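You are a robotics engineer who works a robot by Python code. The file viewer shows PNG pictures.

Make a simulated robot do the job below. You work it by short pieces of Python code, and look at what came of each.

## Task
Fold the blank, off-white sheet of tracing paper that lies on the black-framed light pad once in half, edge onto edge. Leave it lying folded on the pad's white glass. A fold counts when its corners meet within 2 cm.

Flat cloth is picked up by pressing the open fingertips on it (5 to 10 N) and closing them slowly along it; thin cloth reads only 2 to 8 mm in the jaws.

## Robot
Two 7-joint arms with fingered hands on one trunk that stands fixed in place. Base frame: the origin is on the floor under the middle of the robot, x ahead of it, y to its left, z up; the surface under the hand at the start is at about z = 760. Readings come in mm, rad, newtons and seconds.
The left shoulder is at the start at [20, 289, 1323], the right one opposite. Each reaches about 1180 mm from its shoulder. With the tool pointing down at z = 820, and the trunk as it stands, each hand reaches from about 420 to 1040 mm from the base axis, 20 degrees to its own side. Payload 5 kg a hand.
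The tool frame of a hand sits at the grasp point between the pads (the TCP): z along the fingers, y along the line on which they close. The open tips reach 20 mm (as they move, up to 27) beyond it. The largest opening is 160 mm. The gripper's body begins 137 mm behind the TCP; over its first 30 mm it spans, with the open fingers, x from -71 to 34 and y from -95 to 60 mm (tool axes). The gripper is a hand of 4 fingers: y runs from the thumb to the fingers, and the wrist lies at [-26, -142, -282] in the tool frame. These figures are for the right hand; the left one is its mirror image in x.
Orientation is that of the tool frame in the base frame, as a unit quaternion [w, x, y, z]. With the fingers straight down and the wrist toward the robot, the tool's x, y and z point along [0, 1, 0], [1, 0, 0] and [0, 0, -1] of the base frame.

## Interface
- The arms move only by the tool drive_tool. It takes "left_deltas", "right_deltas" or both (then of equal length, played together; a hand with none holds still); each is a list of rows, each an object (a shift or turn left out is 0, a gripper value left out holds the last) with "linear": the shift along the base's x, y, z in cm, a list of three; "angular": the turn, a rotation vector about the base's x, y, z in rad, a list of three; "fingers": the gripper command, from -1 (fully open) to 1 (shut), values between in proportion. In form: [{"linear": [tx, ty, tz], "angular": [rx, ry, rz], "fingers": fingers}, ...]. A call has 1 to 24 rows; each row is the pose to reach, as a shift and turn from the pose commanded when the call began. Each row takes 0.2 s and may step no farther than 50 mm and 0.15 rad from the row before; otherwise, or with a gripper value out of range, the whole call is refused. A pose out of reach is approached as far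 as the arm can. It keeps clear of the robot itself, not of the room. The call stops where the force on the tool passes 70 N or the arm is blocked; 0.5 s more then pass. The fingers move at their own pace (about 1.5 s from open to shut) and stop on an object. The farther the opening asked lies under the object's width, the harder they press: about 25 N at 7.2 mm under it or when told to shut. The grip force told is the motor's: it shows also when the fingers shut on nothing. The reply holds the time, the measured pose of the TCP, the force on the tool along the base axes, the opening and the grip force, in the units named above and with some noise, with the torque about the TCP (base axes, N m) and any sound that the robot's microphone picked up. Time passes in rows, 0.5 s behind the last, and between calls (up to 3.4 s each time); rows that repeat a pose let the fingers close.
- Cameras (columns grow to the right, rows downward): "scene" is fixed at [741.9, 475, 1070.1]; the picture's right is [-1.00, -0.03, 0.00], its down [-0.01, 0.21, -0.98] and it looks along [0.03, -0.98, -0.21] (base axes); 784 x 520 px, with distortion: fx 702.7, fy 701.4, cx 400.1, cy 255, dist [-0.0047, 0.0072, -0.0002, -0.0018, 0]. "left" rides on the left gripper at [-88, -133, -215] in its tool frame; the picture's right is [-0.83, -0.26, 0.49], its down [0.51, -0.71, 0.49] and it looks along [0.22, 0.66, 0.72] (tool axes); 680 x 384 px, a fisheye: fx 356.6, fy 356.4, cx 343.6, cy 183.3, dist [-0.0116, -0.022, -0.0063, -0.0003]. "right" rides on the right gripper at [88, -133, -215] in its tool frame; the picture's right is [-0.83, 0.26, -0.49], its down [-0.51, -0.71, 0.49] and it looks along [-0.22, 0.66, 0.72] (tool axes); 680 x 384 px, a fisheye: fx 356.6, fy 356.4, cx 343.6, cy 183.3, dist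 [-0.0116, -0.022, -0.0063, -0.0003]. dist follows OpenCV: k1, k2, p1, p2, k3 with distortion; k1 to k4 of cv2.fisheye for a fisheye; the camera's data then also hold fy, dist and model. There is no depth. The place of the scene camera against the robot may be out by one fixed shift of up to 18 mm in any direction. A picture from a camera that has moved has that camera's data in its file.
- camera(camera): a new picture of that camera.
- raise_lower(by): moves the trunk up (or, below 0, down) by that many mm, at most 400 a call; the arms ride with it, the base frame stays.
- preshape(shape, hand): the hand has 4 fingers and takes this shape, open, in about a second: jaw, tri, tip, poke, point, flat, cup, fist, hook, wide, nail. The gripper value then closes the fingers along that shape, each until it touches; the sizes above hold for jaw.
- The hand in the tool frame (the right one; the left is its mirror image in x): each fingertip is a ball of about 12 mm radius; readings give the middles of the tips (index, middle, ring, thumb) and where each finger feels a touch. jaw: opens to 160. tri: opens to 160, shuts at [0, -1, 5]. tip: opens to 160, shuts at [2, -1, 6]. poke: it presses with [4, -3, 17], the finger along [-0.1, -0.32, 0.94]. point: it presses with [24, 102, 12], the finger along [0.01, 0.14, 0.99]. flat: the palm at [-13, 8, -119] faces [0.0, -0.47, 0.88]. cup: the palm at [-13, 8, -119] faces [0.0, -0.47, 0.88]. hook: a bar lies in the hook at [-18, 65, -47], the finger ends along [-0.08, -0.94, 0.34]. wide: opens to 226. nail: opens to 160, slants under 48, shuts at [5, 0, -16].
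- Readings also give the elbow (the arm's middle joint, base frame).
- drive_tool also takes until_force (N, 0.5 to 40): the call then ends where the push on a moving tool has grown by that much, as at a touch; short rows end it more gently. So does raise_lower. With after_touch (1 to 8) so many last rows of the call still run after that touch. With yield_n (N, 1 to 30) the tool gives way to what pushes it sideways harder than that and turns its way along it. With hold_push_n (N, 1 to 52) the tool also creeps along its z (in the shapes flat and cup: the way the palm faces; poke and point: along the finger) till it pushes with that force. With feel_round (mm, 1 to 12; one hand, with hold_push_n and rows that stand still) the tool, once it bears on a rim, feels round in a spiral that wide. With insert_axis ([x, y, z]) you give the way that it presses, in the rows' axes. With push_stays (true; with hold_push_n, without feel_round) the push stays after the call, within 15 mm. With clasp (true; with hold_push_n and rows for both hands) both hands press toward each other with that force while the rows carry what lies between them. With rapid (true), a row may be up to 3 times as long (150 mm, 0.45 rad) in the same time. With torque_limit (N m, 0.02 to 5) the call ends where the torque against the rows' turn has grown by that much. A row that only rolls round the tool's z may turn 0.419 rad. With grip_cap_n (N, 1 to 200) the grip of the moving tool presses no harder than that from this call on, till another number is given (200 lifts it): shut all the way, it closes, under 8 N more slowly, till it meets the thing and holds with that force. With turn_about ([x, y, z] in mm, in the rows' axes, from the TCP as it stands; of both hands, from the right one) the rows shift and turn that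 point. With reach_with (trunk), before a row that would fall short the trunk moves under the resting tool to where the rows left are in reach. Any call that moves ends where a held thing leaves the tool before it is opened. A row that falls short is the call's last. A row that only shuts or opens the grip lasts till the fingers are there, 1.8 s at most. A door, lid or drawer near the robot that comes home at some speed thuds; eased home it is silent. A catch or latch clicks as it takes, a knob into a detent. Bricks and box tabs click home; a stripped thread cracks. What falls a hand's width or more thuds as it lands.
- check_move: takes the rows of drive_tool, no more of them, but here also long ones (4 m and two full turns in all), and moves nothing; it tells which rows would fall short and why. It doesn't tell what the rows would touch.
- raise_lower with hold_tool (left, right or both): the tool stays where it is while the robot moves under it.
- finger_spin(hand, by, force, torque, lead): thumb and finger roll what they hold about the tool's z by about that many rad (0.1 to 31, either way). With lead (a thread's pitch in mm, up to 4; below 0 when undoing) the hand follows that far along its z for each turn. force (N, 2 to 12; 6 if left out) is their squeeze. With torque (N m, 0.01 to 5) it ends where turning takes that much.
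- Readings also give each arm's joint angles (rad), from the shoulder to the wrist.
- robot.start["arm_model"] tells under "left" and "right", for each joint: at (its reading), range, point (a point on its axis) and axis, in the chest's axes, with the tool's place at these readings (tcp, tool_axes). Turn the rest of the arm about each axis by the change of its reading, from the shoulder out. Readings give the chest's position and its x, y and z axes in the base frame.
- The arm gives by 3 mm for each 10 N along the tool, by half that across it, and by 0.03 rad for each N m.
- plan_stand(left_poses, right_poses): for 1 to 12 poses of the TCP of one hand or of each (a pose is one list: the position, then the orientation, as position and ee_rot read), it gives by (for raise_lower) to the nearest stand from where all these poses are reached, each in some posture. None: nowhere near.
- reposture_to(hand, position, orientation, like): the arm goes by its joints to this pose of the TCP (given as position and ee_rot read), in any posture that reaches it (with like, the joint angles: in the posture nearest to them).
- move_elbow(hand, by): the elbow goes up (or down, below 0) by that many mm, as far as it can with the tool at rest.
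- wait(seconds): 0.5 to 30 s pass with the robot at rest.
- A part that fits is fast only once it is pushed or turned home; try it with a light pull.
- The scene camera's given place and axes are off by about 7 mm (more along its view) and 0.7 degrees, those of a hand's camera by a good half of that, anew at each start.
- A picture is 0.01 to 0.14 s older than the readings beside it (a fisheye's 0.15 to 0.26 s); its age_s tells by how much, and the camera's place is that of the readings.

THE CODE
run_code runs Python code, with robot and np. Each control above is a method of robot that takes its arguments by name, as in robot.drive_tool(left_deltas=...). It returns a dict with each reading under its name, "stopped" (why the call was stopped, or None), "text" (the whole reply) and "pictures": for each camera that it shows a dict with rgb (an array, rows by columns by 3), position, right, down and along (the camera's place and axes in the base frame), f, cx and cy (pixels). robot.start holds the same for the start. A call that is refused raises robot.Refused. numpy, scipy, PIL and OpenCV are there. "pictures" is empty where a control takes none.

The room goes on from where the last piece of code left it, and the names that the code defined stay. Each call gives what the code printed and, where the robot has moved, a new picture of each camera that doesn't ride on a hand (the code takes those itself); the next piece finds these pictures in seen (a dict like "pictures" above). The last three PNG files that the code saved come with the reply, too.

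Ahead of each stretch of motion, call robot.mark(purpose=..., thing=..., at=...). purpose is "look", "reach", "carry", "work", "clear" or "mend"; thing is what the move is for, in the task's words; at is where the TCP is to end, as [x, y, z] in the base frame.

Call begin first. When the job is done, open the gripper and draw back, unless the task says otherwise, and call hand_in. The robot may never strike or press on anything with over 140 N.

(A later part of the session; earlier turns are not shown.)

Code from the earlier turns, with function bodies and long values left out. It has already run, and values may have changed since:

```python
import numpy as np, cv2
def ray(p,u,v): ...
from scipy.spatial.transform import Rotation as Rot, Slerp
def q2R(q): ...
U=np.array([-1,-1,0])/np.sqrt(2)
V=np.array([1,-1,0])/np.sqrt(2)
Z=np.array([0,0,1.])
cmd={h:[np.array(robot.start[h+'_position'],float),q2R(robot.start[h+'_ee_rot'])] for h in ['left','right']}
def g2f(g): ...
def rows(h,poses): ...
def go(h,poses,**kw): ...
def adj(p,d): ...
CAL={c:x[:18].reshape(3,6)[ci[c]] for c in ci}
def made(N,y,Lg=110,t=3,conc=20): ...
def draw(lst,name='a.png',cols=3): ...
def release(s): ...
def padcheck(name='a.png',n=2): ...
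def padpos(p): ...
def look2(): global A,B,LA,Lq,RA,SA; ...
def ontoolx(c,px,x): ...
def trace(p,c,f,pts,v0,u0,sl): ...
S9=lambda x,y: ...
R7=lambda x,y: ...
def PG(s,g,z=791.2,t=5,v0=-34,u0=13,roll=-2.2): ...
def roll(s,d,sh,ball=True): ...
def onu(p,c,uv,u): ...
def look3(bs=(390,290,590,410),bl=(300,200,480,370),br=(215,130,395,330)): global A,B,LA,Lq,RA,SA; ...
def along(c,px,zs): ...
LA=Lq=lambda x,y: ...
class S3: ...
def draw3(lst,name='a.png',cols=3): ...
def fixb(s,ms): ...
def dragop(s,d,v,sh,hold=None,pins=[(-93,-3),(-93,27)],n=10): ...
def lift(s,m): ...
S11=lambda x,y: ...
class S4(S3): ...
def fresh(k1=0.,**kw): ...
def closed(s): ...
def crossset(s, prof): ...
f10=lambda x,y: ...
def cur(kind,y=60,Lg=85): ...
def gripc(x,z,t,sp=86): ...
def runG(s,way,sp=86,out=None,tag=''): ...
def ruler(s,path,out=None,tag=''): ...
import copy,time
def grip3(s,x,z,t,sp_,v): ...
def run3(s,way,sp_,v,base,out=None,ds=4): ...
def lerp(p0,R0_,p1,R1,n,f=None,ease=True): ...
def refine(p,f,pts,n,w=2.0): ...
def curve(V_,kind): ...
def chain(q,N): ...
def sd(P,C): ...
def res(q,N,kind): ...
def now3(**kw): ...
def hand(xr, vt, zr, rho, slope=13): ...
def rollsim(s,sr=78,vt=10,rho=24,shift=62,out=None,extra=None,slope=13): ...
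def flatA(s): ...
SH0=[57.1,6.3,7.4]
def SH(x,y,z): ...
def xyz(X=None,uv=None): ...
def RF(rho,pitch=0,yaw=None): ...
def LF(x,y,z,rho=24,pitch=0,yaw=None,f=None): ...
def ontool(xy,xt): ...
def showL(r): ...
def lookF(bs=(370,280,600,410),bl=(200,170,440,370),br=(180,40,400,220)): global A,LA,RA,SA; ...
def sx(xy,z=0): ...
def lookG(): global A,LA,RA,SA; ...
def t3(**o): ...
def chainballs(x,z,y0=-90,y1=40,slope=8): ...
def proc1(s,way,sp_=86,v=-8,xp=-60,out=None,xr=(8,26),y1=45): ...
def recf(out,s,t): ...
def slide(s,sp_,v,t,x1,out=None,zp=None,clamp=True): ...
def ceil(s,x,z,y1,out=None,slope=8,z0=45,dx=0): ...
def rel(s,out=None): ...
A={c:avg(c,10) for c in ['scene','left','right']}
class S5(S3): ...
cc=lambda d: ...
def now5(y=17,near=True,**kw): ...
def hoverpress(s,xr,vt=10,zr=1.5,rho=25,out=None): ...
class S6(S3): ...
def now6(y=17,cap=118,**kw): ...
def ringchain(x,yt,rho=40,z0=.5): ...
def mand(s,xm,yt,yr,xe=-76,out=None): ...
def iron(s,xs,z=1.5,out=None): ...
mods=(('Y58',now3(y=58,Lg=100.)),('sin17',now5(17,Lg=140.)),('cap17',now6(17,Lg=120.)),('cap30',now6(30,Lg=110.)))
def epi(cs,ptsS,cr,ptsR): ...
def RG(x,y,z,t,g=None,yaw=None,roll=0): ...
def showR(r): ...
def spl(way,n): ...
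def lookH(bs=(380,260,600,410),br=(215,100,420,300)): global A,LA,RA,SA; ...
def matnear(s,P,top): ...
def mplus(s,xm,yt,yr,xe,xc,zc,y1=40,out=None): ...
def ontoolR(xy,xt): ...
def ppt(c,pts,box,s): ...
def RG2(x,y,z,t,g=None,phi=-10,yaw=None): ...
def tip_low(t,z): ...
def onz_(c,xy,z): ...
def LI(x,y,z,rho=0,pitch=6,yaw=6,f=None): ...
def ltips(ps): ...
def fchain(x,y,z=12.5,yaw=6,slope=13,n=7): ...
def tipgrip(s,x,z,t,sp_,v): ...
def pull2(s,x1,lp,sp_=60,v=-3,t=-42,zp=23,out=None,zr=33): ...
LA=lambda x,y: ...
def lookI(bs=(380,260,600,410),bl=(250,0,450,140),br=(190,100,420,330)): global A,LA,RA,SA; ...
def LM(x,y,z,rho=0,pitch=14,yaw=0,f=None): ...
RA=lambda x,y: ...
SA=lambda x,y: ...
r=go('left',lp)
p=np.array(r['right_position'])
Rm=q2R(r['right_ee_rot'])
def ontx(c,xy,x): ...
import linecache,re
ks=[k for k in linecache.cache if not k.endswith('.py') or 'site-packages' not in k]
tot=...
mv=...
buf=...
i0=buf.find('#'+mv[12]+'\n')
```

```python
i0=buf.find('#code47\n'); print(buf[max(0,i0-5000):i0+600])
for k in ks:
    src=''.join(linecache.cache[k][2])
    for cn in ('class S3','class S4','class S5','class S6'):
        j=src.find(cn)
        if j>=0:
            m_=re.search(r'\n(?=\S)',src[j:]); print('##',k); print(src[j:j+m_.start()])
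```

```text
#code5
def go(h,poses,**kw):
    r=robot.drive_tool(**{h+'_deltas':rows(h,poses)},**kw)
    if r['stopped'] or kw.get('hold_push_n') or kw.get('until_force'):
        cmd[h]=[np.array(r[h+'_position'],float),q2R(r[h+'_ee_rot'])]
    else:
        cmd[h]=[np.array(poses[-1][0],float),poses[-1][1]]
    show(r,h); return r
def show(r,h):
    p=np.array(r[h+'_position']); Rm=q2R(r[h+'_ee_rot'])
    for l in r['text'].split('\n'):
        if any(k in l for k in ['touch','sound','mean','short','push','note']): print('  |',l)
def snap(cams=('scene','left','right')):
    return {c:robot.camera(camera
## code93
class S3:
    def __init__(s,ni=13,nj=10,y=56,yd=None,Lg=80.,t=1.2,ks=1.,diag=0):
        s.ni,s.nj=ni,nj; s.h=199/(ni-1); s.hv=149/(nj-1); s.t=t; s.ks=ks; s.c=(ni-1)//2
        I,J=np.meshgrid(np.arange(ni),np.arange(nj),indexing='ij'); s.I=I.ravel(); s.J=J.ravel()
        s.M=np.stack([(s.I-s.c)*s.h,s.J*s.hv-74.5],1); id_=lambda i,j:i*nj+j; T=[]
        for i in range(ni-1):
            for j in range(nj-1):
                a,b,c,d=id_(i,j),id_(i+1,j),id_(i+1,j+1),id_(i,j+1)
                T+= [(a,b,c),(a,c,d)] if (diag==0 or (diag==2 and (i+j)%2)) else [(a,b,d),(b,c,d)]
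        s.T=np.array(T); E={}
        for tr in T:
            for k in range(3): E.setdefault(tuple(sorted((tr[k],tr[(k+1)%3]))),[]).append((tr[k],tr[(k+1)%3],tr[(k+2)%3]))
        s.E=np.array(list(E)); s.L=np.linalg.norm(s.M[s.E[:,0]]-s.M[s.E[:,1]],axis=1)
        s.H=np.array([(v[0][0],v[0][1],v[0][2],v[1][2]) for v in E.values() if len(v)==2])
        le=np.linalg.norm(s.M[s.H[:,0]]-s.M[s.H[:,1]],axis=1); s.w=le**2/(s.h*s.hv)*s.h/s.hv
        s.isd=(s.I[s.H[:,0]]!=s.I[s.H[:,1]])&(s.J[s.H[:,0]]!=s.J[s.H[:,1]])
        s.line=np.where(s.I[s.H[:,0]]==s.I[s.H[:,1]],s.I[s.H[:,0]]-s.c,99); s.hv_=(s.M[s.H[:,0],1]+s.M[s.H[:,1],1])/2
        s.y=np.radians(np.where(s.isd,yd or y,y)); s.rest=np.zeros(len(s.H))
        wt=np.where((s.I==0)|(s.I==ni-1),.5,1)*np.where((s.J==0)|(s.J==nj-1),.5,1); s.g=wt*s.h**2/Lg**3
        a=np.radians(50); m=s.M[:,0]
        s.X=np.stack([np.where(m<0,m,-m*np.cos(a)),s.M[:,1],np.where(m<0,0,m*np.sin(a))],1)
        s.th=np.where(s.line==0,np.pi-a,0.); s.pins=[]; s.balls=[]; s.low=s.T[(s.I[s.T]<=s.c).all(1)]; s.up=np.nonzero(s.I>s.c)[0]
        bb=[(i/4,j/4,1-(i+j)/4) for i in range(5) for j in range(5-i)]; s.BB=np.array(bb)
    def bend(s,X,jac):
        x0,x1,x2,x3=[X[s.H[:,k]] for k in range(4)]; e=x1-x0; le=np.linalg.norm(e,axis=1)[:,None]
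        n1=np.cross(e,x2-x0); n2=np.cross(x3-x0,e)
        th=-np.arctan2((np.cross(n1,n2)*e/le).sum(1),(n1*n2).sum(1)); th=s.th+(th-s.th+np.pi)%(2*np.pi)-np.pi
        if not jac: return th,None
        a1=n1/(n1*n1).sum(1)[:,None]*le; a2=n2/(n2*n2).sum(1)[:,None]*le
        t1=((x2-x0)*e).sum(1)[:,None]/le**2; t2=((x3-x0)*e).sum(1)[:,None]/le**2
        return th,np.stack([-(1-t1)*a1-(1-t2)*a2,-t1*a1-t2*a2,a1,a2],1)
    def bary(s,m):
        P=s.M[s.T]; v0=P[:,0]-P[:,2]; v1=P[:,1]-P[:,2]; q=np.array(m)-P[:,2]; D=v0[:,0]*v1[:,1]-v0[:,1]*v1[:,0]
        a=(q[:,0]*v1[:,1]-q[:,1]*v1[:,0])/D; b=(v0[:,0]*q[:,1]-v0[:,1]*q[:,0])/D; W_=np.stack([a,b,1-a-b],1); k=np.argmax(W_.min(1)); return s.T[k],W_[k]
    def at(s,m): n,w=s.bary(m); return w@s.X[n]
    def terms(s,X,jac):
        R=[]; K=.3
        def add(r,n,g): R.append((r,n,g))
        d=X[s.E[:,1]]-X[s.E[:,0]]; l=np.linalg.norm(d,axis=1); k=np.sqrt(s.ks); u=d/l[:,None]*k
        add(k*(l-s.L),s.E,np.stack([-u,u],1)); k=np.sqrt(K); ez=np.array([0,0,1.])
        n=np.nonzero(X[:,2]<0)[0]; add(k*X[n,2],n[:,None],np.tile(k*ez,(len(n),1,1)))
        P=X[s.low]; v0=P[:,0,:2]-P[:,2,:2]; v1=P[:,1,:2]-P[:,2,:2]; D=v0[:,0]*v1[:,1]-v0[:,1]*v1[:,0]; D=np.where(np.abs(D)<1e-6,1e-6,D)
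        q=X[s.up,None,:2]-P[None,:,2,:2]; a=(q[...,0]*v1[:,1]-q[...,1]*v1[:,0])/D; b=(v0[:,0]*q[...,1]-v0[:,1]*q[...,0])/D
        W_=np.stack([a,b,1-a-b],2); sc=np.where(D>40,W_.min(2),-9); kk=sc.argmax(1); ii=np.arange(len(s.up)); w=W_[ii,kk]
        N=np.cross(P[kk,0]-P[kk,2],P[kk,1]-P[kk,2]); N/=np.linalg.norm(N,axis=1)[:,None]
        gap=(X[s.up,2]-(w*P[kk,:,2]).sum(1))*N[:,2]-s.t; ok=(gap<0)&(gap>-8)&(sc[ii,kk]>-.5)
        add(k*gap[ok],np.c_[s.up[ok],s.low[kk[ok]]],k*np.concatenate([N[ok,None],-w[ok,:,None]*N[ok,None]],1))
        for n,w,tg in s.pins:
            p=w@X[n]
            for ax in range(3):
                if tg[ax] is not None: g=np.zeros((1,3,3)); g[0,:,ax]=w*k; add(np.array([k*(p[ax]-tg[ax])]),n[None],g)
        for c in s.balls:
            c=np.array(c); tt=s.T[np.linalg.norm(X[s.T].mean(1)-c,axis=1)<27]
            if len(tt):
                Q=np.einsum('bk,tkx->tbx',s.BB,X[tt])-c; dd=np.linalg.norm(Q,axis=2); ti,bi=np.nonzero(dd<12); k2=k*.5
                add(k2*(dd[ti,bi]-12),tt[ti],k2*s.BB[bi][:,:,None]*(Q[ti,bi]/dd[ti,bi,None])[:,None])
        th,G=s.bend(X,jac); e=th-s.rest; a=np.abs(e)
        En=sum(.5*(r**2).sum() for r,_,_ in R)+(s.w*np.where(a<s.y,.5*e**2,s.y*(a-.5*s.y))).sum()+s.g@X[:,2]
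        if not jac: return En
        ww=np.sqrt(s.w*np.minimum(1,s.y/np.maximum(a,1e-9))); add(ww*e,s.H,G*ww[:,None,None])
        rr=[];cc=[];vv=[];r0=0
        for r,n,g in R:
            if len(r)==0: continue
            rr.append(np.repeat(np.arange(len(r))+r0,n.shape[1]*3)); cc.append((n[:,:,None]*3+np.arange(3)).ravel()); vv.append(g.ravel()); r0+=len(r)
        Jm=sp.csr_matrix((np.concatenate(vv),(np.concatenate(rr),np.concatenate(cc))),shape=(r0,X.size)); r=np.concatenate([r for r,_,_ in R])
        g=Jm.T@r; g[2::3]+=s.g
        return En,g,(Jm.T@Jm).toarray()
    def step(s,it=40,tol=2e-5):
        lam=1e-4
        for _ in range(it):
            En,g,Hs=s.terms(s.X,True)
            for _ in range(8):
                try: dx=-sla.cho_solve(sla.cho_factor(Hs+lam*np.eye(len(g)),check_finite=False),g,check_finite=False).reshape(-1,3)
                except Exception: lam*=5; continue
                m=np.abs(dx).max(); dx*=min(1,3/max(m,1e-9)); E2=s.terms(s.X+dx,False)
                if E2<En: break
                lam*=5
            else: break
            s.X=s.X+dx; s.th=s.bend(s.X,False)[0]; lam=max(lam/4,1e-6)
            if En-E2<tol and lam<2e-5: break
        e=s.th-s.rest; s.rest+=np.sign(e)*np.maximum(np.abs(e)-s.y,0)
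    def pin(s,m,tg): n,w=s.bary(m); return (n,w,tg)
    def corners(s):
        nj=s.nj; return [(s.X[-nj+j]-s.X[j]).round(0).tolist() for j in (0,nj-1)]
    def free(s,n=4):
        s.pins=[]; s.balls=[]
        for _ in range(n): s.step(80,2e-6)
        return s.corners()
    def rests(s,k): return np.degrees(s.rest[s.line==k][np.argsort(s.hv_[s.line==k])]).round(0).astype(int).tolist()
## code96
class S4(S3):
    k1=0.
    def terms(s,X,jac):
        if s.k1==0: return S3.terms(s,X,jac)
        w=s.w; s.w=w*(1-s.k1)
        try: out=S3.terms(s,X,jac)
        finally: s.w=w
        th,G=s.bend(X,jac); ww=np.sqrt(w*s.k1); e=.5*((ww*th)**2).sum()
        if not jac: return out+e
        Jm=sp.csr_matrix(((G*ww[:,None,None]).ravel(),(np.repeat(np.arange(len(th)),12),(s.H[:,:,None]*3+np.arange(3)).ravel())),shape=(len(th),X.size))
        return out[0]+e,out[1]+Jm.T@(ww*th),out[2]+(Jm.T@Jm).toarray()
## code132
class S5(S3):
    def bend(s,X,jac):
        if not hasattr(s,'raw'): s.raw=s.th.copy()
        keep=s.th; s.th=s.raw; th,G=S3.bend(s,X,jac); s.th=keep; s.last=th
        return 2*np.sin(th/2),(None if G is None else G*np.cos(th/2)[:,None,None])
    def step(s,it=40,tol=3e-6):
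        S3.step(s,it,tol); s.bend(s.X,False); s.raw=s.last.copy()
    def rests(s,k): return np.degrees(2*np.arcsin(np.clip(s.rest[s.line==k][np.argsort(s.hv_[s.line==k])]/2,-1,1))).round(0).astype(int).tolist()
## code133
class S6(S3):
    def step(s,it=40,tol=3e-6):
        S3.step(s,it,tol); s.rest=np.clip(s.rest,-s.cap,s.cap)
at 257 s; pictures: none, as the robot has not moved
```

```python
def relaxed(s,sp_=58,v=-3,t=-42,zp=22.5,x=-55):
    P=s.at((sp_,v))
    for k in range(1,7):
        w=np.array([P[0],P[2],t])*(1-k/6)+np.array([P[0] if P[2]<30 else x,zp,t])*k/6; p,s.balls=tipgrip(s,*w,sp_,v); s.balls[0]=(s.balls[0][0],s.balls[0][1],14.5); s.pins=p+[s.pin((-60,y),(None,y,None)) for y in (-20,20)]; s.step(40)
    for _ in range(3): s.step(60)
    return (s.at((sp_,v))[0]-s.at((-99.4,v))[0])
for nm,m in mods:
    s=copy.deepcopy(m); d0=relaxed(s)
    s=copy.deepcopy(m); pull2(s,-75,[(-37,-62),(-76,-38)],sp_=58); hs=[s.at((0,y))[[0,2]].round(0).tolist() for y in (-60,0,60)]
    d1=relaxed(s); print(nm,'edge dist before %.1f after %.1f'%(d0,d1),'apex',hs,[ (k,s.rests(k)[::4]) for k in (-3,-2,-1,0,1)])
def RB(x,y,z,t,phi=-10,yaw=None,g=None):
    Rm=RG2(0,0,0,t,None,phi,yaw)[1]; return (SH(x,y,z)-Rm.apply([4.4,8.8,7.4]),Rm,None if g is None else g2f(g))
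print(xyz(cmd['right'][0]+cmd['right'][1].apply([4.4,8.8,7.4])))
print(robot.check_move(right_deltas=rows('right',[RB(-89,-7,13,t) for t in (-48,-54,-60,-66)]))['text'])
```

```text
Y58 edge dist before 44.1 after 44.1 apex [[-20.0, 37.0], [-19.0, 34.0], [-19.0, 31.0]] [(-3, [0, 0, 0]), (-2, [0, 0, 0]), (-1, [10, 10, 10]), (0, [118, 118, 118]), (1, [56, 0, 0])]
sin17 edge dist before 45.3 after 39.2 apex [[-19.0, 33.0], [-19.0, 32.0], [-19.0, 31.0]] [(-3, [0, 0, 0]), (-2, [29, 26, 19]), (-1, [10, 10, 10]), (0, [117, 117, 117]), (1, [43, 0, 0])]
cap17 edge dist before 43.1 after 35.6 apex [[-19.0, 31.0], [-19.0, 30.0], [-18.0, 30.0]] [(-3, [0, 0, 0]), (-2, [30, 26, 17]), (-1, [8, 8, 11]), (0, [118, 118, 118]), (1, [0, 0, 0])]
cap30 edge dist before 43.0 after 42.0 apex [[-19.0, 34.0], [-19.0, 33.0], [-18.0, 31.0]] [(-3, [0, 0, 0]), (-2, [12, 0, 0]), (-1, [8, 8, 8]), (0, [118, 118, 118]), (1, [0, 0, 0])]
[-89.3  -7.   13.2]
every row is in reach
right fingertips at the last pose, as now bent (base frame): [[697.0, -268.0, 786.0], [759.0, -211.0, 836.0], [788.0, -221.0, 846.0], [693.0, -277.0, 807.0]]
at 257 s; pictures: scene
```

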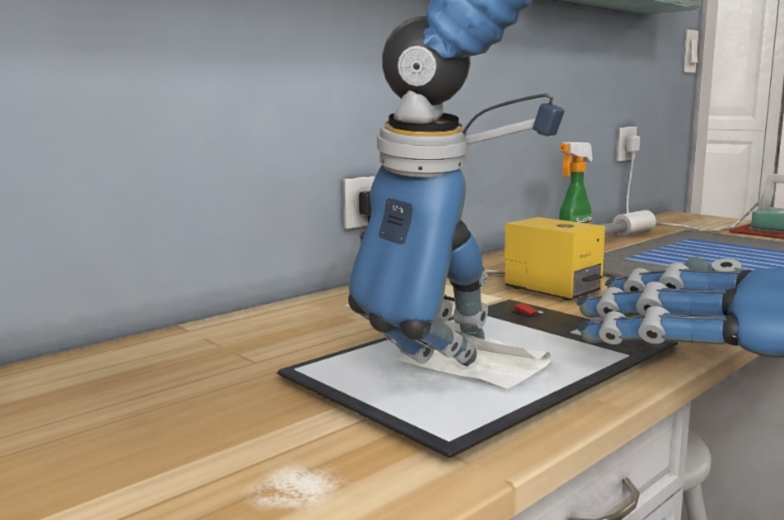

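```python
BALLR=np.array([4.4,8.8,7.4]); Rbase=cmd['right'][1]
def RD(x,y,z,dl,ro,g=None,yw=0):
    Ry_=Rot.from_rotvec(Z*np.radians(SH0[2]+9)); Us_,Vs_=Ry_.apply(U),Ry_.apply(V)
    Rm=Rot.from_rotvec(Z*np.radians(yw))*Rot.from_rotvec(Us_*np.radians(ro))*Rot.from_rotvec(Vs_*np.radians(-dl))*Rbase
    return (SH(x,y,z)-Rm.apply(BALLR),Rm,None if g is None else g2f(g))
p=np.array(r['right_position']); Rm=q2R(r['right_ee_rot'])
GE={'nail':BALLR+[4.2,5.75,14.1],'DIP':Rm.inv().apply(SH(-108.4,-26.4,25.8)-p)+[-14,0,0],'PIP':Rm.inv().apply(SH(-140,-37.2,44.4)-p)+[-15,0,0],'mPIP':np.array([-5-14,41.4,-49.6]),'mPIP2':np.array([-10-14,39.1,-42]),'thumb':np.array([-1,-14,5.3]),'cam':np.array([88,-133,-215])}
for dl,ro in ((0,0),(17,8),(21,12),(24,16)):
    q=RD(-89,-7,12,dl,ro); print(dl,ro,{k:xyz(q[0]+q[1].apply(v)).tolist() for k,v in GE.items()})
print(robot.check_move(right_deltas=rows('right',[RD(-89,-7,12,dl,ro) for dl,ro in ((10,6),(20,12),(25,17))]))['text'])
```

```text
0 0 {'nail': [-83.5, -8.6, -2.7], 'DIP': [-109.7, -12.4, 26.7], 'PIP': [-141.4, -22.2, 45.7], 'mPIP': [-153.5, 6.2, 34.9], 'mPIP2': [-147.3, 12.4, 31.5], 'thumb': [-74.1, -2.0, 29.5], 'cam': [-120.5, -128.0, 258.9]}
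17 8 {'nail': [-79.8, -6.4, -0.8], 'DIP': [-112.9, -14.0, 19.5], 'PIP': [-148.4, -25.5, 27.3], 'mPIP': [-157.4, 4.8, 19.1], 'mPIP2': [-150.5, 11.2, 18.6], 'thumb': [-79.3, -5.9, 33.4], 'cam': [-184.9, -168.3, 215.4]}
21 12 {'nail': [-79.0, -5.4, -0.1], 'DIP': [-113.4, -14.3, 17.5], 'PIP': [-149.4, -25.9, 22.4], 'mPIP': [-157.5, 5.2, 16.1], 'mPIP2': [-150.6, 11.5, 16.6], 'thumb': [-80.5, -7.8, 33.9], 'cam': [-198.0, -182.5, 196.1]}
24 16 {'nail': [-78.5, -4.6, 0.4], 'DIP': [-113.7, -14.3, 16.0], 'PIP': [-149.9, -25.7, 18.5], 'mPIP': [-157.5, 5.8, 14.4], 'mPIP2': [-150.5, 12.0, 15.6], 'thumb': [-81.5, -9.5, 34.1], 'cam': [-207.2, -194.4, 177.7]}
right hand would fall short: row 1, 2, 3 (row 1: joint 2, 5 at its end (1 is at the shoulder); short by 2.0 mm and 0.07 rad; another posture of the arm reaches the last pose; with reach_with the robot looks for a place from which the rows are in reach)
right fingertips at the last pose, as now bent (base frame): [[696.0, -268.0, 785.0], [744.0, -198.0, 835.0], [769.0, -205.0, 854.0], [687.0, -271.0, 806.0]]
at 257 s; pictures: scene
```

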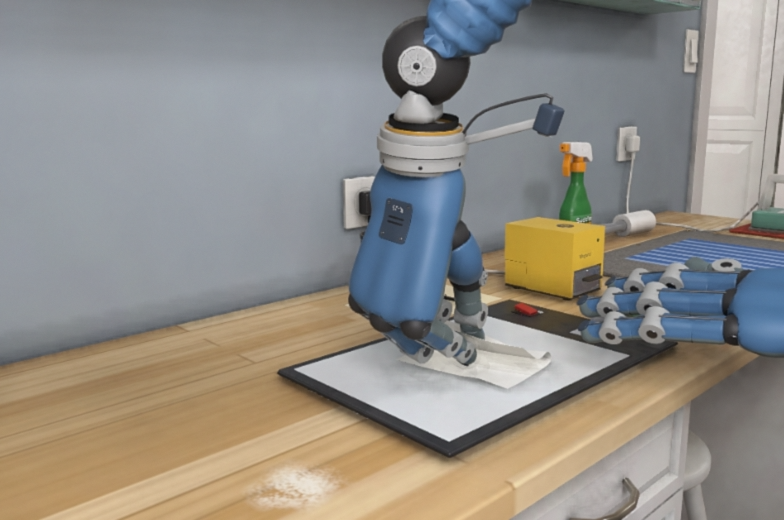

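```python
for yw in (0,-8,-16):
  for dl,ro in ((20,0),(20,4),(20,8),(24,4),(24,8),(24,12),(24,16)):
    ps=[RD(-89,-7,12,dl*a,ro*a,None,yw*a) for a in (.25,.5,.75,1)]
    tx=robot.check_move(right_deltas=rows('right',ps))['text'].split('\n')[0]
    q=ps[-1]; print(yw,dl,ro,{k:float(xyz(q[0]+q[1].apply(v))[2]) for k,v in GE.items() if k not in('cam','thumb')},tx[:110])
```

```text
0 20 0 {'nail': -0.1, 'DIP': 18.6, 'PIP': 25.1, 'mPIP': 12.5, 'mPIP2': 11.7} every row is in reach
0 20 4 {'nail': -0.2, 'DIP': 18.4, 'PIP': 24.6, 'mPIP': 14.1, 'mPIP2': 13.7} right hand would fall short: row 3, 4 (row 3: joint 2, 5 at its end (1 is at the shoulder); short by 2.0 mm an
0 20 8 {'nail': -0.3, 'DIP': 18.2, 'PIP': 24.1, 'mPIP': 15.7, 'mPIP2': 15.6} right hand would fall short: row 3, 4 (row 3: joint 2, 5 at its end (1 is at the shoulder); short by 3.0 mm an
0 24 4 {'nail': 0.5, 'DIP': 16.6, 'PIP': 20.3, 'mPIP': 9.5, 'mPIP2': 9.6} right hand would fall short: row 3 (row 3: joint 2, 5 at its end (1 is at the shoulder); short by 2.0 mm and 0
0 24 8 {'nail': 0.4, 'DIP': 16.4, 'PIP': 19.7, 'mPIP': 11.1, 'mPIP2': 11.6} right hand would fall short: row 2, 3, 4 (row 2: joint 2, 5 at its end (1 is at the shoulder); short by 2.0 mm
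0 24 12 {'nail': 0.4, 'DIP': 16.2, 'PIP': 19.2, 'mPIP': 12.8, 'mPIP2': 13.6} right hand would fall short: row 2, 3, 4 (row 2: joint 2, 5 at its end (1 is at the shoulder); short by 2.0 mm
0 24 16 {'nail': 0.4, 'DIP': 16.0, 'PIP': 18.5, 'mPIP': 14.4, 'mPIP2': 15.6} right hand would fall short: row 2, 3, 4 (row 2: joint 2, 5 at its end (1 is at the shoulder); short by 2.0 mm
-8 20 0 {'nail': -0.1, 'DIP': 18.6, 'PIP': 25.1, 'mPIP': 12.5, 'mPIP2': 11.7} every row is in reach
-8 20 4 {'nail': -0.2, 'DIP': 18.4, 'PIP': 24.6, 'mPIP': 14.1, 'mPIP2': 13.7} every row is in reach
-8 20 8 {'nail': -0.3, 'DIP': 18.2, 'PIP': 24.1, 'mPIP': 15.7, 'mPIP2': 15.6} right hand would fall short: row 3, 4 (row 3: joint 2, 5 at its end (1 is at the shoulder); short by 3.0 mm an
-8 24 4 {'nail': 0.5, 'DIP': 16.6, 'PIP': 20.3, 'mPIP': 9.5, 'mPIP2': 9.6} every row is in reach
-8 24 8 {'nail': 0.4, 'DIP': 16.4, 'PIP': 19.7, 'mPIP': 11.1, 'mPIP2': 11.6} right hand would fall short: row 3 (row 3: joint 2, 5 at its end (1 is at the shoulder); short by 3.0 mm and 0
-8 24 12 {'nail': 0.4, 'DIP': 16.2, 'PIP': 19.2, 'mPIP': 12.8, 'mPIP2': 13.6} right hand would fall short: row 2, 3, 4 (row 2: joint 2, 5 at its end (1 is at the shoulder); short by 2.0 mm
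-8 24 16 {'nail': 0.4, 'DIP': 16.0, 'PIP': 18.5, 'mPIP': 14.4, 'mPIP2': 15.6} right hand would fall short: row 2, 3, 4 (row 2: joint 2, 5 at its end (1 is at the shoulder); short by 2.0 mm
-16 20 0 {'nail': -0.1, 'DIP': 18.6, 'PIP': 25.1, 'mPIP': 12.5, 'mPIP2': 11.7} every row is in reach
-16 20 4 {'nail': -0.2, 'DIP': 18.4, 'PIP': 24.6, 'mPIP': 14.1, 'mPIP2': 13.7} every row is in reach
-16 20 8 {'nail': -0.3, 'DIP': 18.2, 'PIP': 24.1, 'mPIP': 15.7, 'mPIP2': 15.6} every row is in reach
-16 24 4 {'nail': 0.5, 'DIP': 16.6, 'PIP': 20.3, 'mPIP': 9.5, 'mPIP2': 9.6} right hand would fall short: row 4 (row 4: the arm is stretched; short by 2.0 mm and 0.087 rad; the last pose 
-16 24 8 {'nail': 0.4, 'DIP': 16.4, 'PIP': 19.7, 'mPIP': 11.1, 'mPIP2': 11.6} right hand would fall short: row 4 (row 4: joint 5 at its end (1 is at the shoulder); short by 2.0 mm and 0.07
-16 24 12 {'nail': 0.4, 'DIP': 16.2, 'PIP': 19.2, 'mPIP': 12.8, 'mPIP2': 13.6} right hand would fall short: row 2, 4 (row 2: joint 2, 5 at its end (1 is at the shoulder); short by 2.0 mm an
-16 24 16 {'nail': 0.4, 'DIP': 16.0, 'PIP': 18.5, 'mPIP': 14.4, 'mPIP2': 15.6} right hand would fall short: row 2, 3, 4 (row 2: joint 2, 5 at its end (1 is at the shoulder); short by 2.0 mm
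at 257 s; pictures: scene
```

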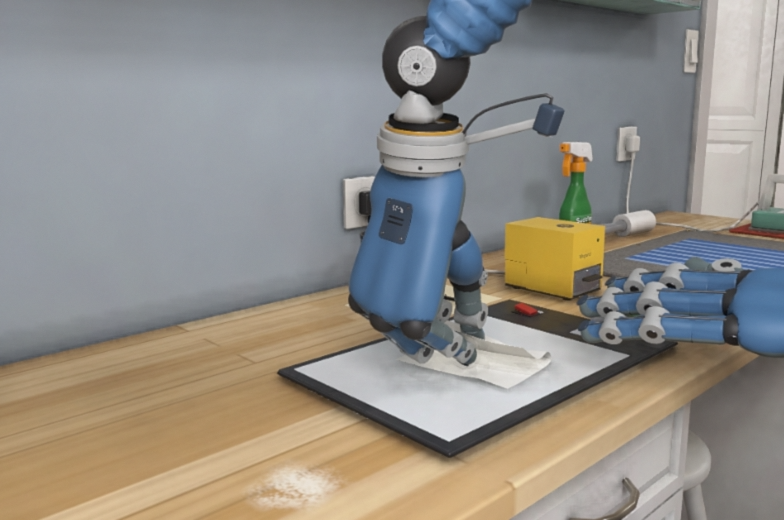

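```python
aa=[.08,.22,.42,.62,.8,.93,1,1,1]; zz=[14.5,15.5,15.5,15.2,14.6,14,13.2,12.3,11.6]
ps=[RD(-89.3,-7,z,20*a,4*a,None,-9*a) for a,z in zip(aa,zz)]; ps+=[ps[-1]]*3
print(robot.check_move(right_deltas=rows('right',ps))['text'])
robot.mark(purpose='mend',thing='hold on the lower half of the tracing paper',at=[float(v) for v in ps[-1][0]])
r=go('right',ps); showR(r)
def touchR(r):
    p=np.array(r['right_position']); Rm=q2R(r['right_ee_rot']); print(r.get('right_touch'))
    for tt in (r.get('right_touch') or []):
        if tt is not None and not isinstance(tt,str): print(' touch at',xyz(p+Rm.apply(tt)))
try: touchR(r)
except Exception as e: print(e)
lookI(bs=(340,270,590,410),br=(190,150,440,384))
```

```text
every row is in reach
right fingertips at the last pose, as now bent (base frame): [[697.0, -268.0, 784.0], [759.0, -218.0, 842.0], [785.0, -231.0, 856.0], [689.0, -275.0, 805.0]]
t 259.4 stopped None uvz [-1.990e+01  5.000e-01  7.969e+02] F [-0.9, -1.9, 3.5] T [0.0, -0.1, -0.03] gap 0.0 grip 4.8
 tips tool [[4.2, 9.7, 6.7], [-15.2, -4.0, -90.0], [-44.6, -8.2, -100.8], [-1.2, -12.7, 4.8]]
 tips uvz [[-18.3, -1.3, 784.6], [-98.2, 7.7, 843.3], [-105.6, 34.9, 857.6], [-9.9, -0.3, 806.1]]
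  | left_mean force: [0.12, 0.0, 0.47]
  | right_mean force: [-1.22, -1.28, 3.6]
  | right_touch: [-, [-15.4, 54.1, -40.7], -, -]
 R pinch [-93.2  -3.8  21.9] tips [[-96.5, -6.1, 12.0], [-176.6, 1.0, 70.7], [-184.6, 28.0, 85.0], [-88.1, -4.9, 33.5]] F uvz 1.8 0.0 3.6
[None, [-15.4, 54.1, -40.7], None, None]
 touch at [-159.    16.2   -1.9]
at 260 s; pictures: scene, a.png, b.png, c.png
```

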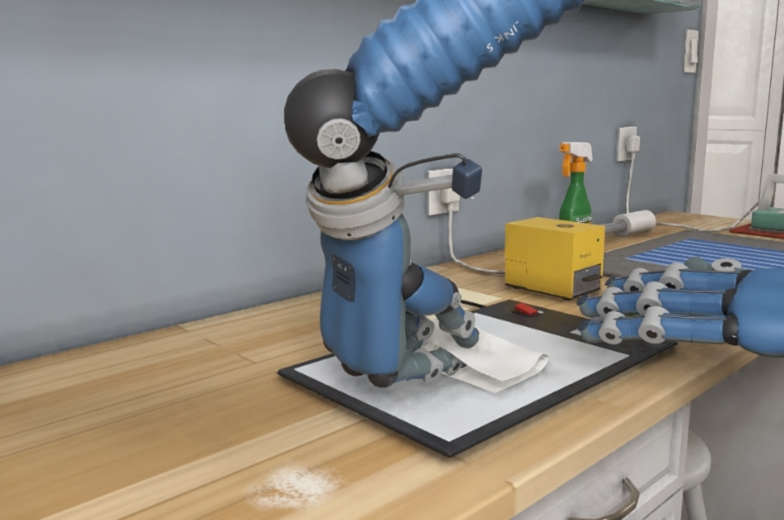

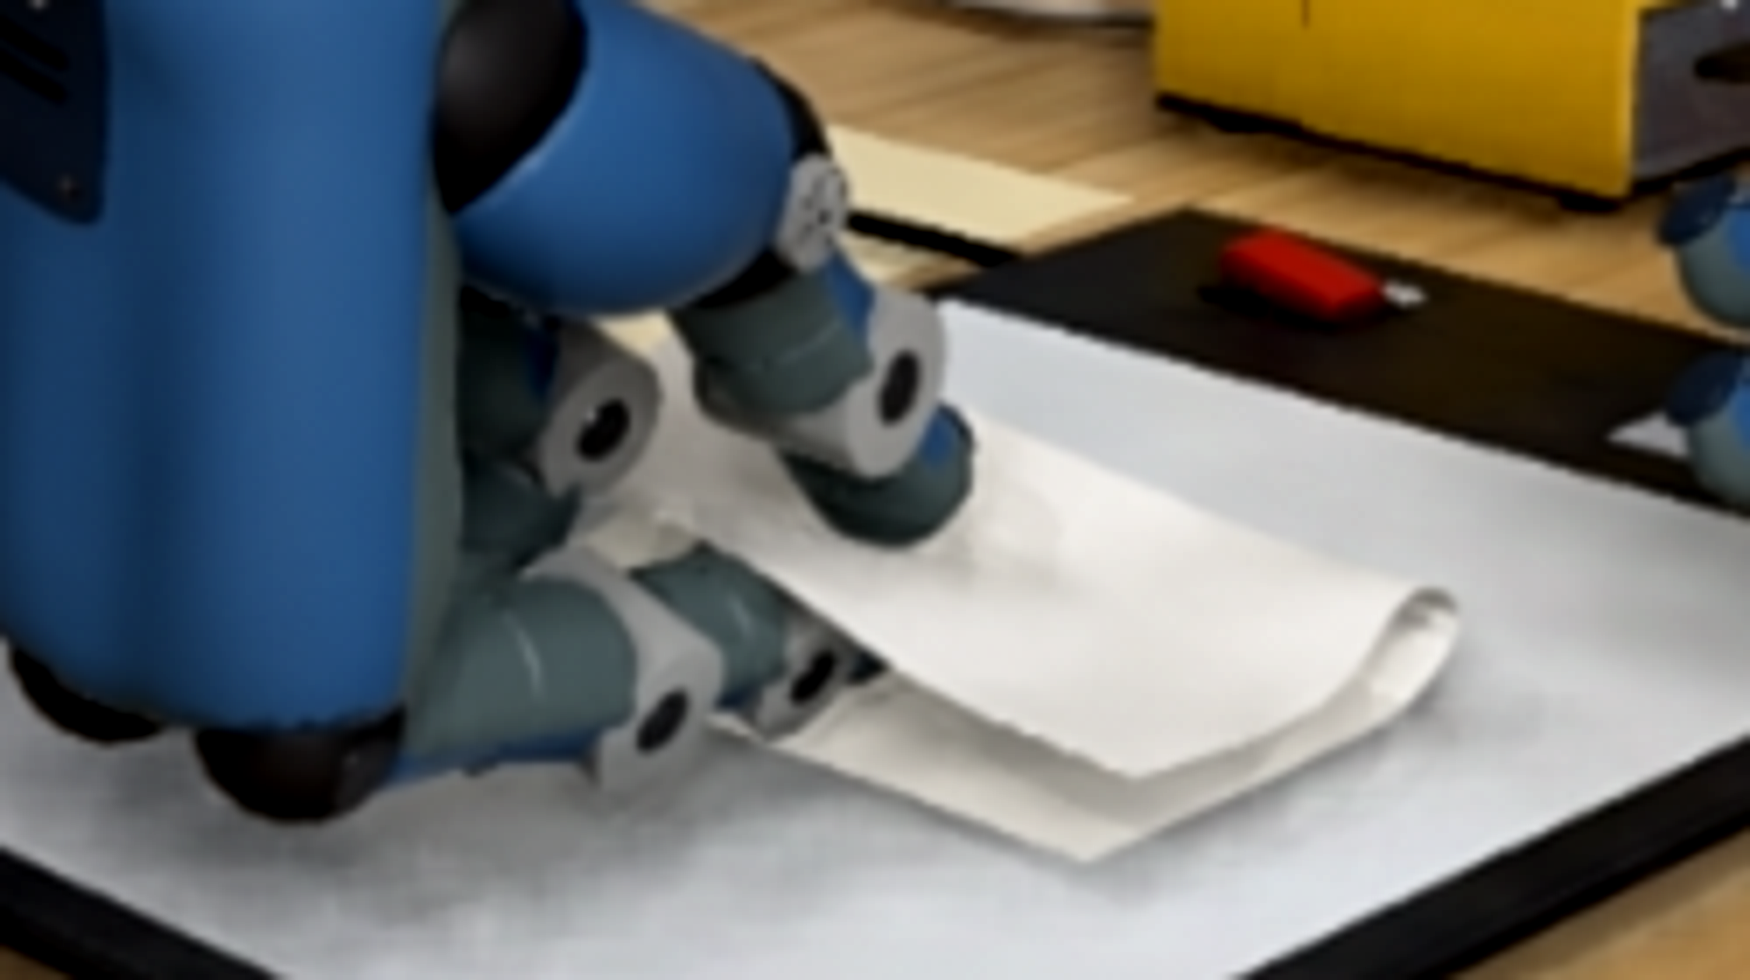

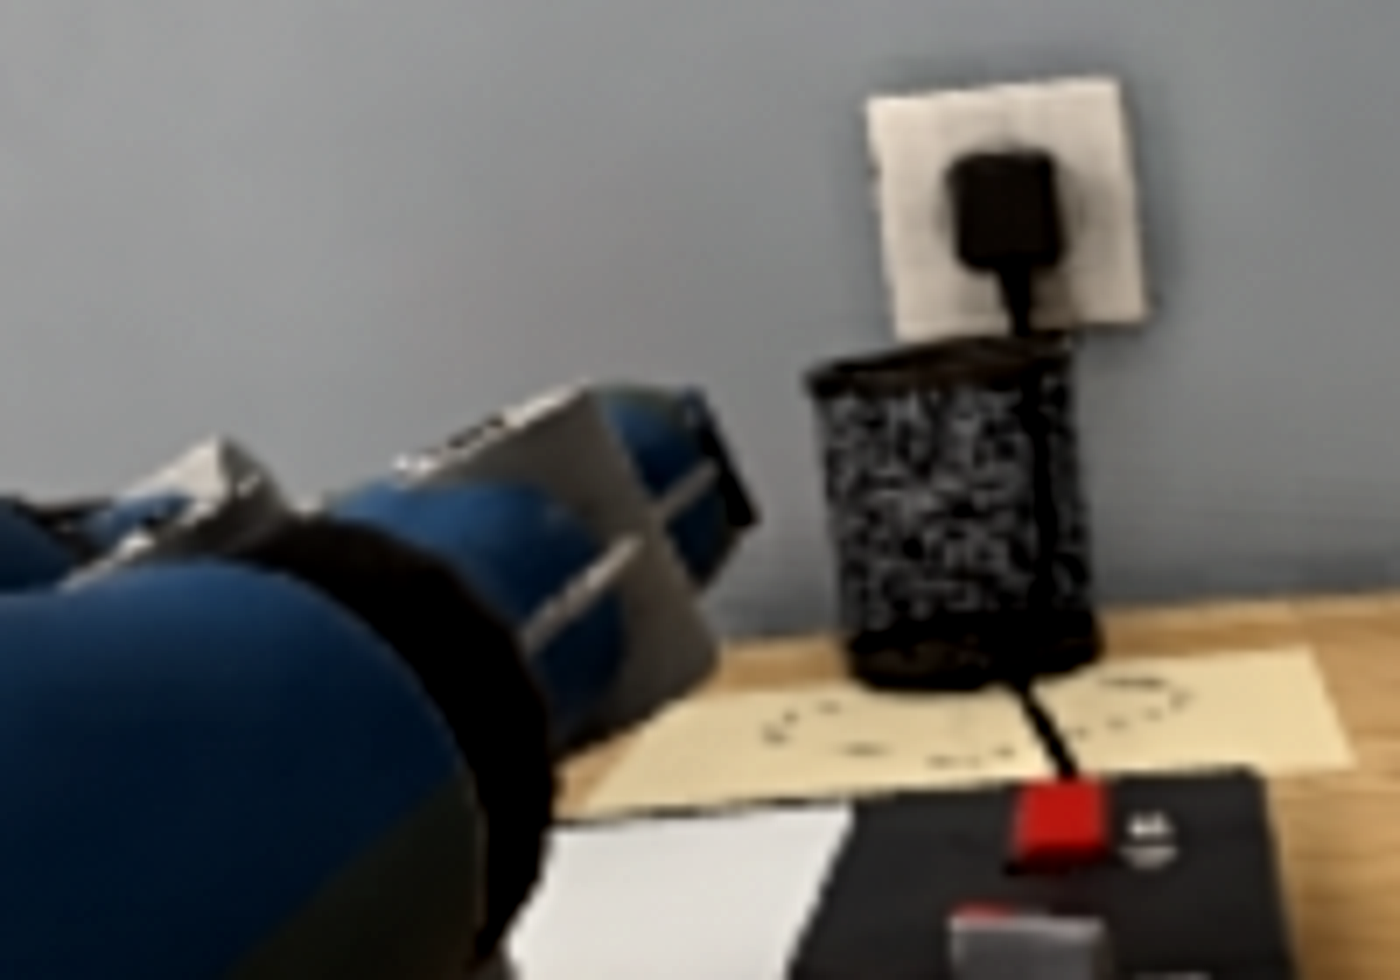

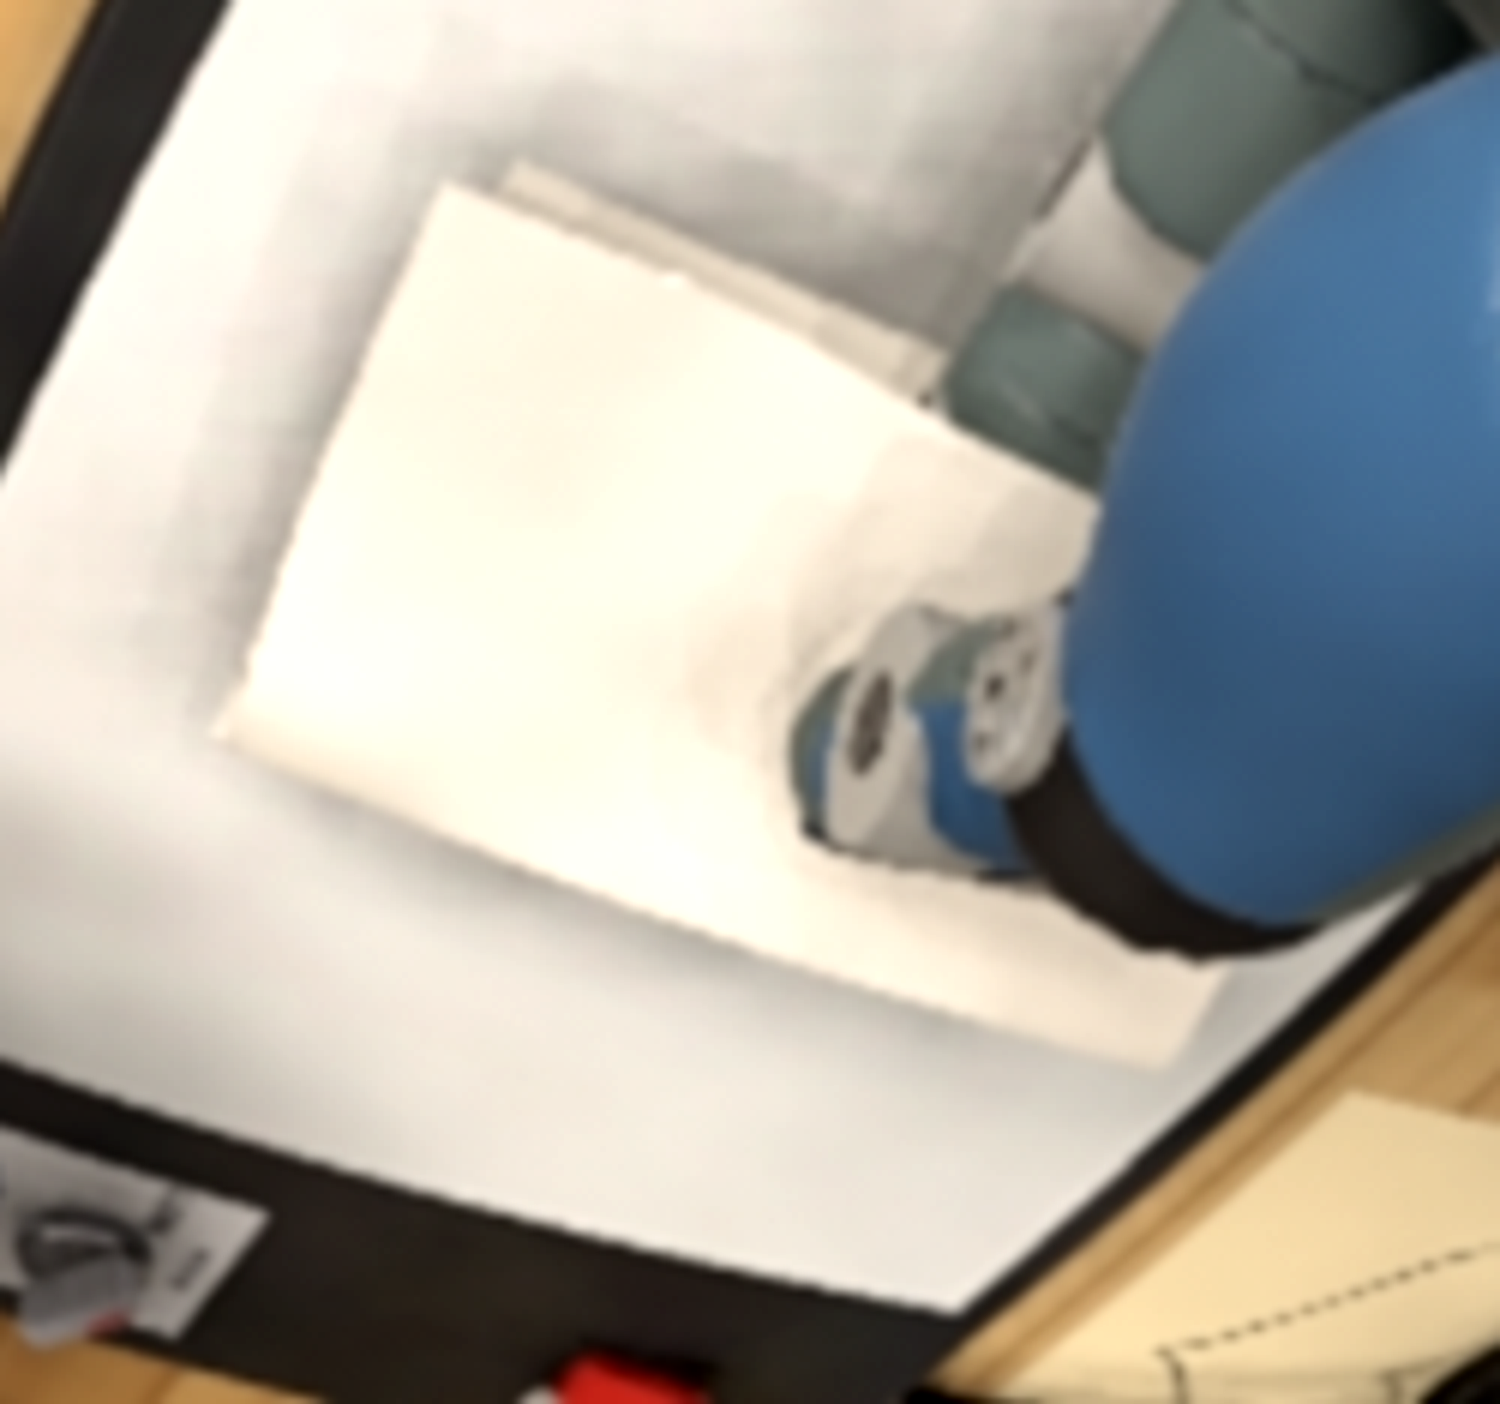

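```python
p=np.array(r['right_position']); Rm=q2R(r['right_ee_rot'])
e=(Rm*cmd['right'][1].inv()).as_rotvec(); print('err rot uvz deg',np.degrees([e@U,e@V,e[2]]).round(2),'pos',xyz(p)-xyz(cmd['right'][0]))
print(r['right_joint angles'],r['right_elbow'],[j['range'] for j in robot.start['arm_model']['right']['joints']] if 'joints' in robot.start['arm_model']['right'] else robot.start['arm_model']['right'])
print({k:xyz(p+Rm.apply(v)).tolist() for k,v in GE.items()})
print('bot corner',t3(scene=(1090,862),right=(515,158)),'flap corner',t3(scene=(1137,780),right=(443,182)),'apex',t3(scene=(1457,635),right=(212,738)))
print('loop top',epi('scene',[(1440,590),(1340,565),(1200,500),(980,415)],'right',[(225,742),(400,820),(600,893),(800,960)]))
print('flap edge',epi('scene',[(1137,780),(1000,720),(880,660),(760,585),(660,520)],'right',[(560,235),(680,282),(800,345),(930,410),(1080,490)]))
print('side',epi('scene',[(1137,780),(1250,745),(1330,700),(1380,640),(1405,600),(1440,590)],'right',[(400,270),(355,380),(315,480),(280,570),(250,670)]))
```

```text
err rot uvz deg [-0.19 -0.48 -0.01] pos [-6.3  0.6  0.8]
[1.506, -0.438, -0.717, 0.693, -2.784, 1.206, 2.59] [431.7, -116.1, 1272.2] {'at': [2.52287, 0.4756, -0.57509, 1.97885, -1.26205, 0.44698, 0.63041], 'range': [[-1.15192, 2.96706], [-0.40143, 2.56563], [-2.56563, 2.56563], [0.03491, 2.51327], [-2.86234, 2.86234], [-2.00713, 2.00713], [-3.00197, 3.00197]], 'point': [[-14.9, -203.9, -1.4], [-14.9, -284.7, -1.1], [51.7, -345.8, 98.0], [226.4, -505.2, 306.1], [291.3, -561.4, 199.9], [379.6, -635.8, -56.0], [415.1, -636.5, -97.9]], 'axis': [[-0.0001, -1.0, 0.0033], [0.8296, -0.0019, -0.5584], [0.4963, -0.4555, 0.739], [0.6658, 0.746, 0.0126], [0.3143, -0.2651, -0.9115], [0.4424, -0.8087, 0.3878], [0.6465, -0.0121, -0.7629]], 'slides':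 [False, False, False, False, False, False, False], 'tcp': [538.1, -613.1, -329.5], 'tool_axes': [[0.0091, 0.9999, -0.0082], [0.9983, -0.0086, 0.0572], [0.0572, -0.0087, -0.9983]]}
{'nail': [-85.4, -8.1, 0.3], 'DIP': [-120.6, -8.8, 18.6], 'PIP': [-157.9, -14.0, 24.6], 'mPIP': [-161.3, 16.7, 13.9], 'mPIP2': [-153.5, 21.9, 13.5], 'thumb': [-87.0, -5.2, 34.4], 'cam': [-228.6, -134.9, 218.1]}
bot corner (array([-123.4,  -78.9,    1.5]), [0.2, 0.2]) flap corner (array([-124.7,  -88.4,   17.5]), [0.1, 0.1]) apex (array([-29.8, -76.4,  11.5]), [0.6, 0.6])
(225, 742) [[-38.7, -77.7, 21.5]]
(400, 820) [[-34.2, -50.2, 18.9]]
(600, 893) [[-40.3, -22.8, 26.0]]
(800, 960) [[-42.4, 7.6, 28.9]]
loop top None
(560, 235) [[-125.6, -74.1, 18.8]]
(680, 282) [[-127.9, -60.1, 21.3]]
(800, 345) [[-128.0, -44.5, 23.1]]
(930, 410) [[-129.5, -28.5, 27.3]]
(1080, 490) [[-130.8, -9.1, 32.5]]
flap edge None
(400, 270) [[-111.0, -86.8, 15.1]]
(355, 380) [[-93.5, -84.3, 12.9]]
(315, 480) [[-77.1, -82.2, 12.1]]
(280, 570) [[-63.7, -80.9, 14.5]]
(250, 670) [[-52.2, -79.5, 21.4]]
side None
at 260 s; pictures: none, as the robot has not moved
```

```python
t0=time.time()
M2=[]
for nm,m in [('cap17',mods[2][1]),('cap22',now6(y=22,cap=120)),('cap30',mods[3][1]),('sin17',mods[1][1])]:
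    s=copy.deepcopy(m); pull2(s,-75,[(-37,-62),(-76,-38)],sp_=58); d1=relaxed(s); d2=relaxed(s,t=-62,zp=24)
    x0_=s.at((-99.4,-74.4))[0]
    print(nm,round(d1,1),round(d2,1),'side',[(s.at((q,-74.4))-[x0_+123.4,0,0])[[0,2]].round(0).tolist() for q in (-33,-16.6,0,16.6,33,50,66,83,99.4)])
    c=s.free(); s.X[:,0]-=s.at((-99.4,0))[0]+99.5; s.X[:,1]-=s.at((-99.4,0))[1]; print('   free',c); M2.append((nm,s))
def pull3(s,x1,sp_=58,v=-3,t=-61,zp=24,dy=0,lp=[(-50,-62),(-89,-41)],out=None):
    P=s.at((sp_,v)); zr=42; x0=P[0] if False else -6-np.sqrt(sp_**2*.95-(zr-8)**2)
    for k in range(1,7):
        w=np.array([P[0],P[2],-40])*(1-k/6)+np.array([x0,zr,-45])*k/6; p,s.balls=tipgrip(s,*w,sp_,v)
        s.pins=p+[s.pin((-85,y),(-85,y,None)) for y in (-20,20)]; s.step(20)
    gb=s.balls
    for a in np.linspace(1,0,6):
        s.balls=gb+sum([fchain(x-25*a,y,12.5+8*a) for x,y in lp],[]); s.step(20)
    lb=sum([fchain(x,y) for x,y in lp],[]); lpin=[s.pin((x,y),(x,y,0.)) for x,y in lp]
    for a in np.linspace(0,1,11):
        p,b=tipgrip(s,x0+(x1-x0)*a,zr+(zp-zr)*min(1,a*1.2),-45+(t+45)*a,sp_,v)
        p=[(n,w,(tg[0],tg[1]+dy*a,tg[2])) for n,w,tg in p]; s.balls=b+lb; s.pins=p+lpin; s.step(25)
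    xf=x1-6; q=s.at((xf,v)); q2=s.at((xf,v+8))
    s.pins=p+[s.pin((xf,v),(q[0],q[1],0.)),s.pin((xf,v+8),(q2[0],None,None))]
    for a in np.linspace(0,1,6):
        s.balls=b+sum([fchain(x-20*a,y-60*a,12.5+3*a) for x,y in lp],[]); s.step(20)
    s.balls=b; s.step(40); recf(out,s,'left out')
for nm,m in M2[:3]:
    print(nm)
    for x1 in (-72,-75,-78,-81):
        s=copy.deepcopy(m); pull3(s,x1); row=[]
        for xc,zc in ((-38,2),(-32,2),(-32,7),(-26,6)):
            s2=copy.deepcopy(s); ceil(s2,xc,zc,45); c=rel(s2); row.append(((xc,zc),c,s2.X[s2.I==6,2].max()))
        print('  ',x1,' | '.join('%s %s h%d'%(a,' '.join('%d/%d/%d'%tuple(c) for c in b),h) for a,b,h in row))
print(time.time()-t0)
```

```text
cap17 35.6 34.8 side [[-57.0, 0.0], [-43.0, 9.0], [-32.0, 21.0], [-48.0, 22.0], [-65.0, 21.0], [-82.0, 21.0], [-97.0, 26.0], [-112.0, 32.0], [-128.0, 38.0]]
   free [[10.0, 2.0, 69.0], [13.0, 2.0, 68.0]]
cap22 39.7 38.9 side [[-57.0, 0.0], [-42.0, 6.0], [-28.0, 15.0], [-44.0, 18.0], [-61.0, 19.0], [-78.0, 19.0], [-93.0, 26.0], [-108.0, 32.0], [-123.0, 38.0]]
   free [[-1.0, 4.0, 43.0], [5.0, 4.0, 45.0]]
cap30 42.0 41.3 side [[-57.0, 0.0], [-41.0, 4.0], [-26.0, 12.0], [-42.0, 16.0], [-59.0, 18.0], [-76.0, 19.0], [-90.0, 26.0], [-105.0, 34.0], [-120.0, 41.0]]
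   free [[46.0, 2.0, 86.0], [48.0, 2.0, 86.0]]
sin17 39.2 37.0 side [[-57.0, 0.0], [-43.0, 8.0], [-30.0, 19.0], [-46.0, 25.0], [-62.0, 21.0], [-79.0, 21.0], [-93.0, 28.0], [-108.0, 36.0], [-123.0, 44.0]]
   free [[8.0, 0.0, 60.0], [9.0, 0.0, 61.0]]
cap17
   -72 (-38, 2) -15/-2/10 -17/-2/7 h26 | (-32, 2) -15/-2/4 -17/-2/4 h25 | (-32, 7) -13/-1/10 -14/-1/4 h28 | (-26, 6) -13/-1/6 -14/-1/2 h27
   -75 (-38, 2) -15/-2/6 -18/-2/6 h25 | (-32, 2) -15/-2/4 -18/-2/5 h24 | (-32, 7) -13/-2/3 -15/-2/1 h26 | (-26, 6) -13/-2/2 -16/-2/1 h26
   -78 (-38, 2) -17/-2/6 -19/-2/7 h23 | (-32, 2) -21/-1/9 -21/-1/9 h21 | (-32, 7) -14/-3/2 -17/-3/1 h25 | (-26, 6) -15/-2/2 -17/-2/1 h25
   -81 (-38, 2) -21/-1/7 -21/-1/8 h22 | (-32, 2) -23/-2/8 -25/-3/8 h22 | (-32, 7) -18/-2/3 -20/-2/2 h25 | (-26, 6) -18/-4/7 -23/-5/4 h26
cap22
   -72 (-38, 2) -11/-2/1 -14/-2/2 h24 | (-32, 2) -11/-1/1 -13/-2/2 h24 | (-32, 7) -8/0/2 -9/0/0 h25 | (-26, 6) -9/0/1 -9/0/1 h24
   -75 (-38, 2) -12/-3/1 -16/-3/3 h23 | (-32, 2) -12/-2/1 -15/-2/3 h23 | (-32, 7) -9/-1/1 -11/-1/1 h24 | (-26, 6) -9/-1/1 -11/-1/1 h24
   -78 (-38, 2) -13/-3/1 -17/-3/4 h22 | (-32, 2) -15/-1/1 -17/-2/3 h22 | (-32, 7) -10/-2/1 -14/-3/1 h24 | (-26, 6) -10/-2/1 -14/-2/1 h24
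   -81 (-38, 2) -17/-2/2 -19/-2/4 h22 | (-32, 2) -18/-5/1 -25/-5/3 h22 | (-32, 7) -13/-2/1 -16/-3/1 h24 | (-26, 6) -13/-4/1 -19/-4/1 h25
cap30
   -72 (-38, 2) -9/-1/18 -11/-1/13 h21 | (-32, 2) -8/-1/25 -9/-1/22 h20 | (-32, 7) 4/1/53 2/0/49 h16 | (-26, 6) 4/1/52 3/1/48 h16
   -75 (-38, 2) -10/-2/10 -12/-2/6 h21 | (-32, 2) -10/-1/13 -11/-1/11 h20 | (-32, 7) -4/0/37 -5/0/33 h19 | (-26, 6) -4/0/36 -5/0/32 h18
   -78 (-38, 2) -10/-2/5 -13/-2/6 h20 | (-32, 2) -10/-2/5 -12/-2/5 h20 | (-32, 7) -8/-1/22 -9/-1/18 h20 | (-26, 6) -8/-1/23 -9/-1/19 h20
   -81 (-38, 2) -12/-2/6 -14/-2/6 h19 | (-32, 2) -12/-3/7 -17/-4/5 h21 | (-32, 7) -9/-1/9 -11/-2/5 h21 | (-26, 6) -9/-2/13 -12/-2/6 h23
70.7672803401947
at 260 s; pictures: none, as the robot has not moved
```

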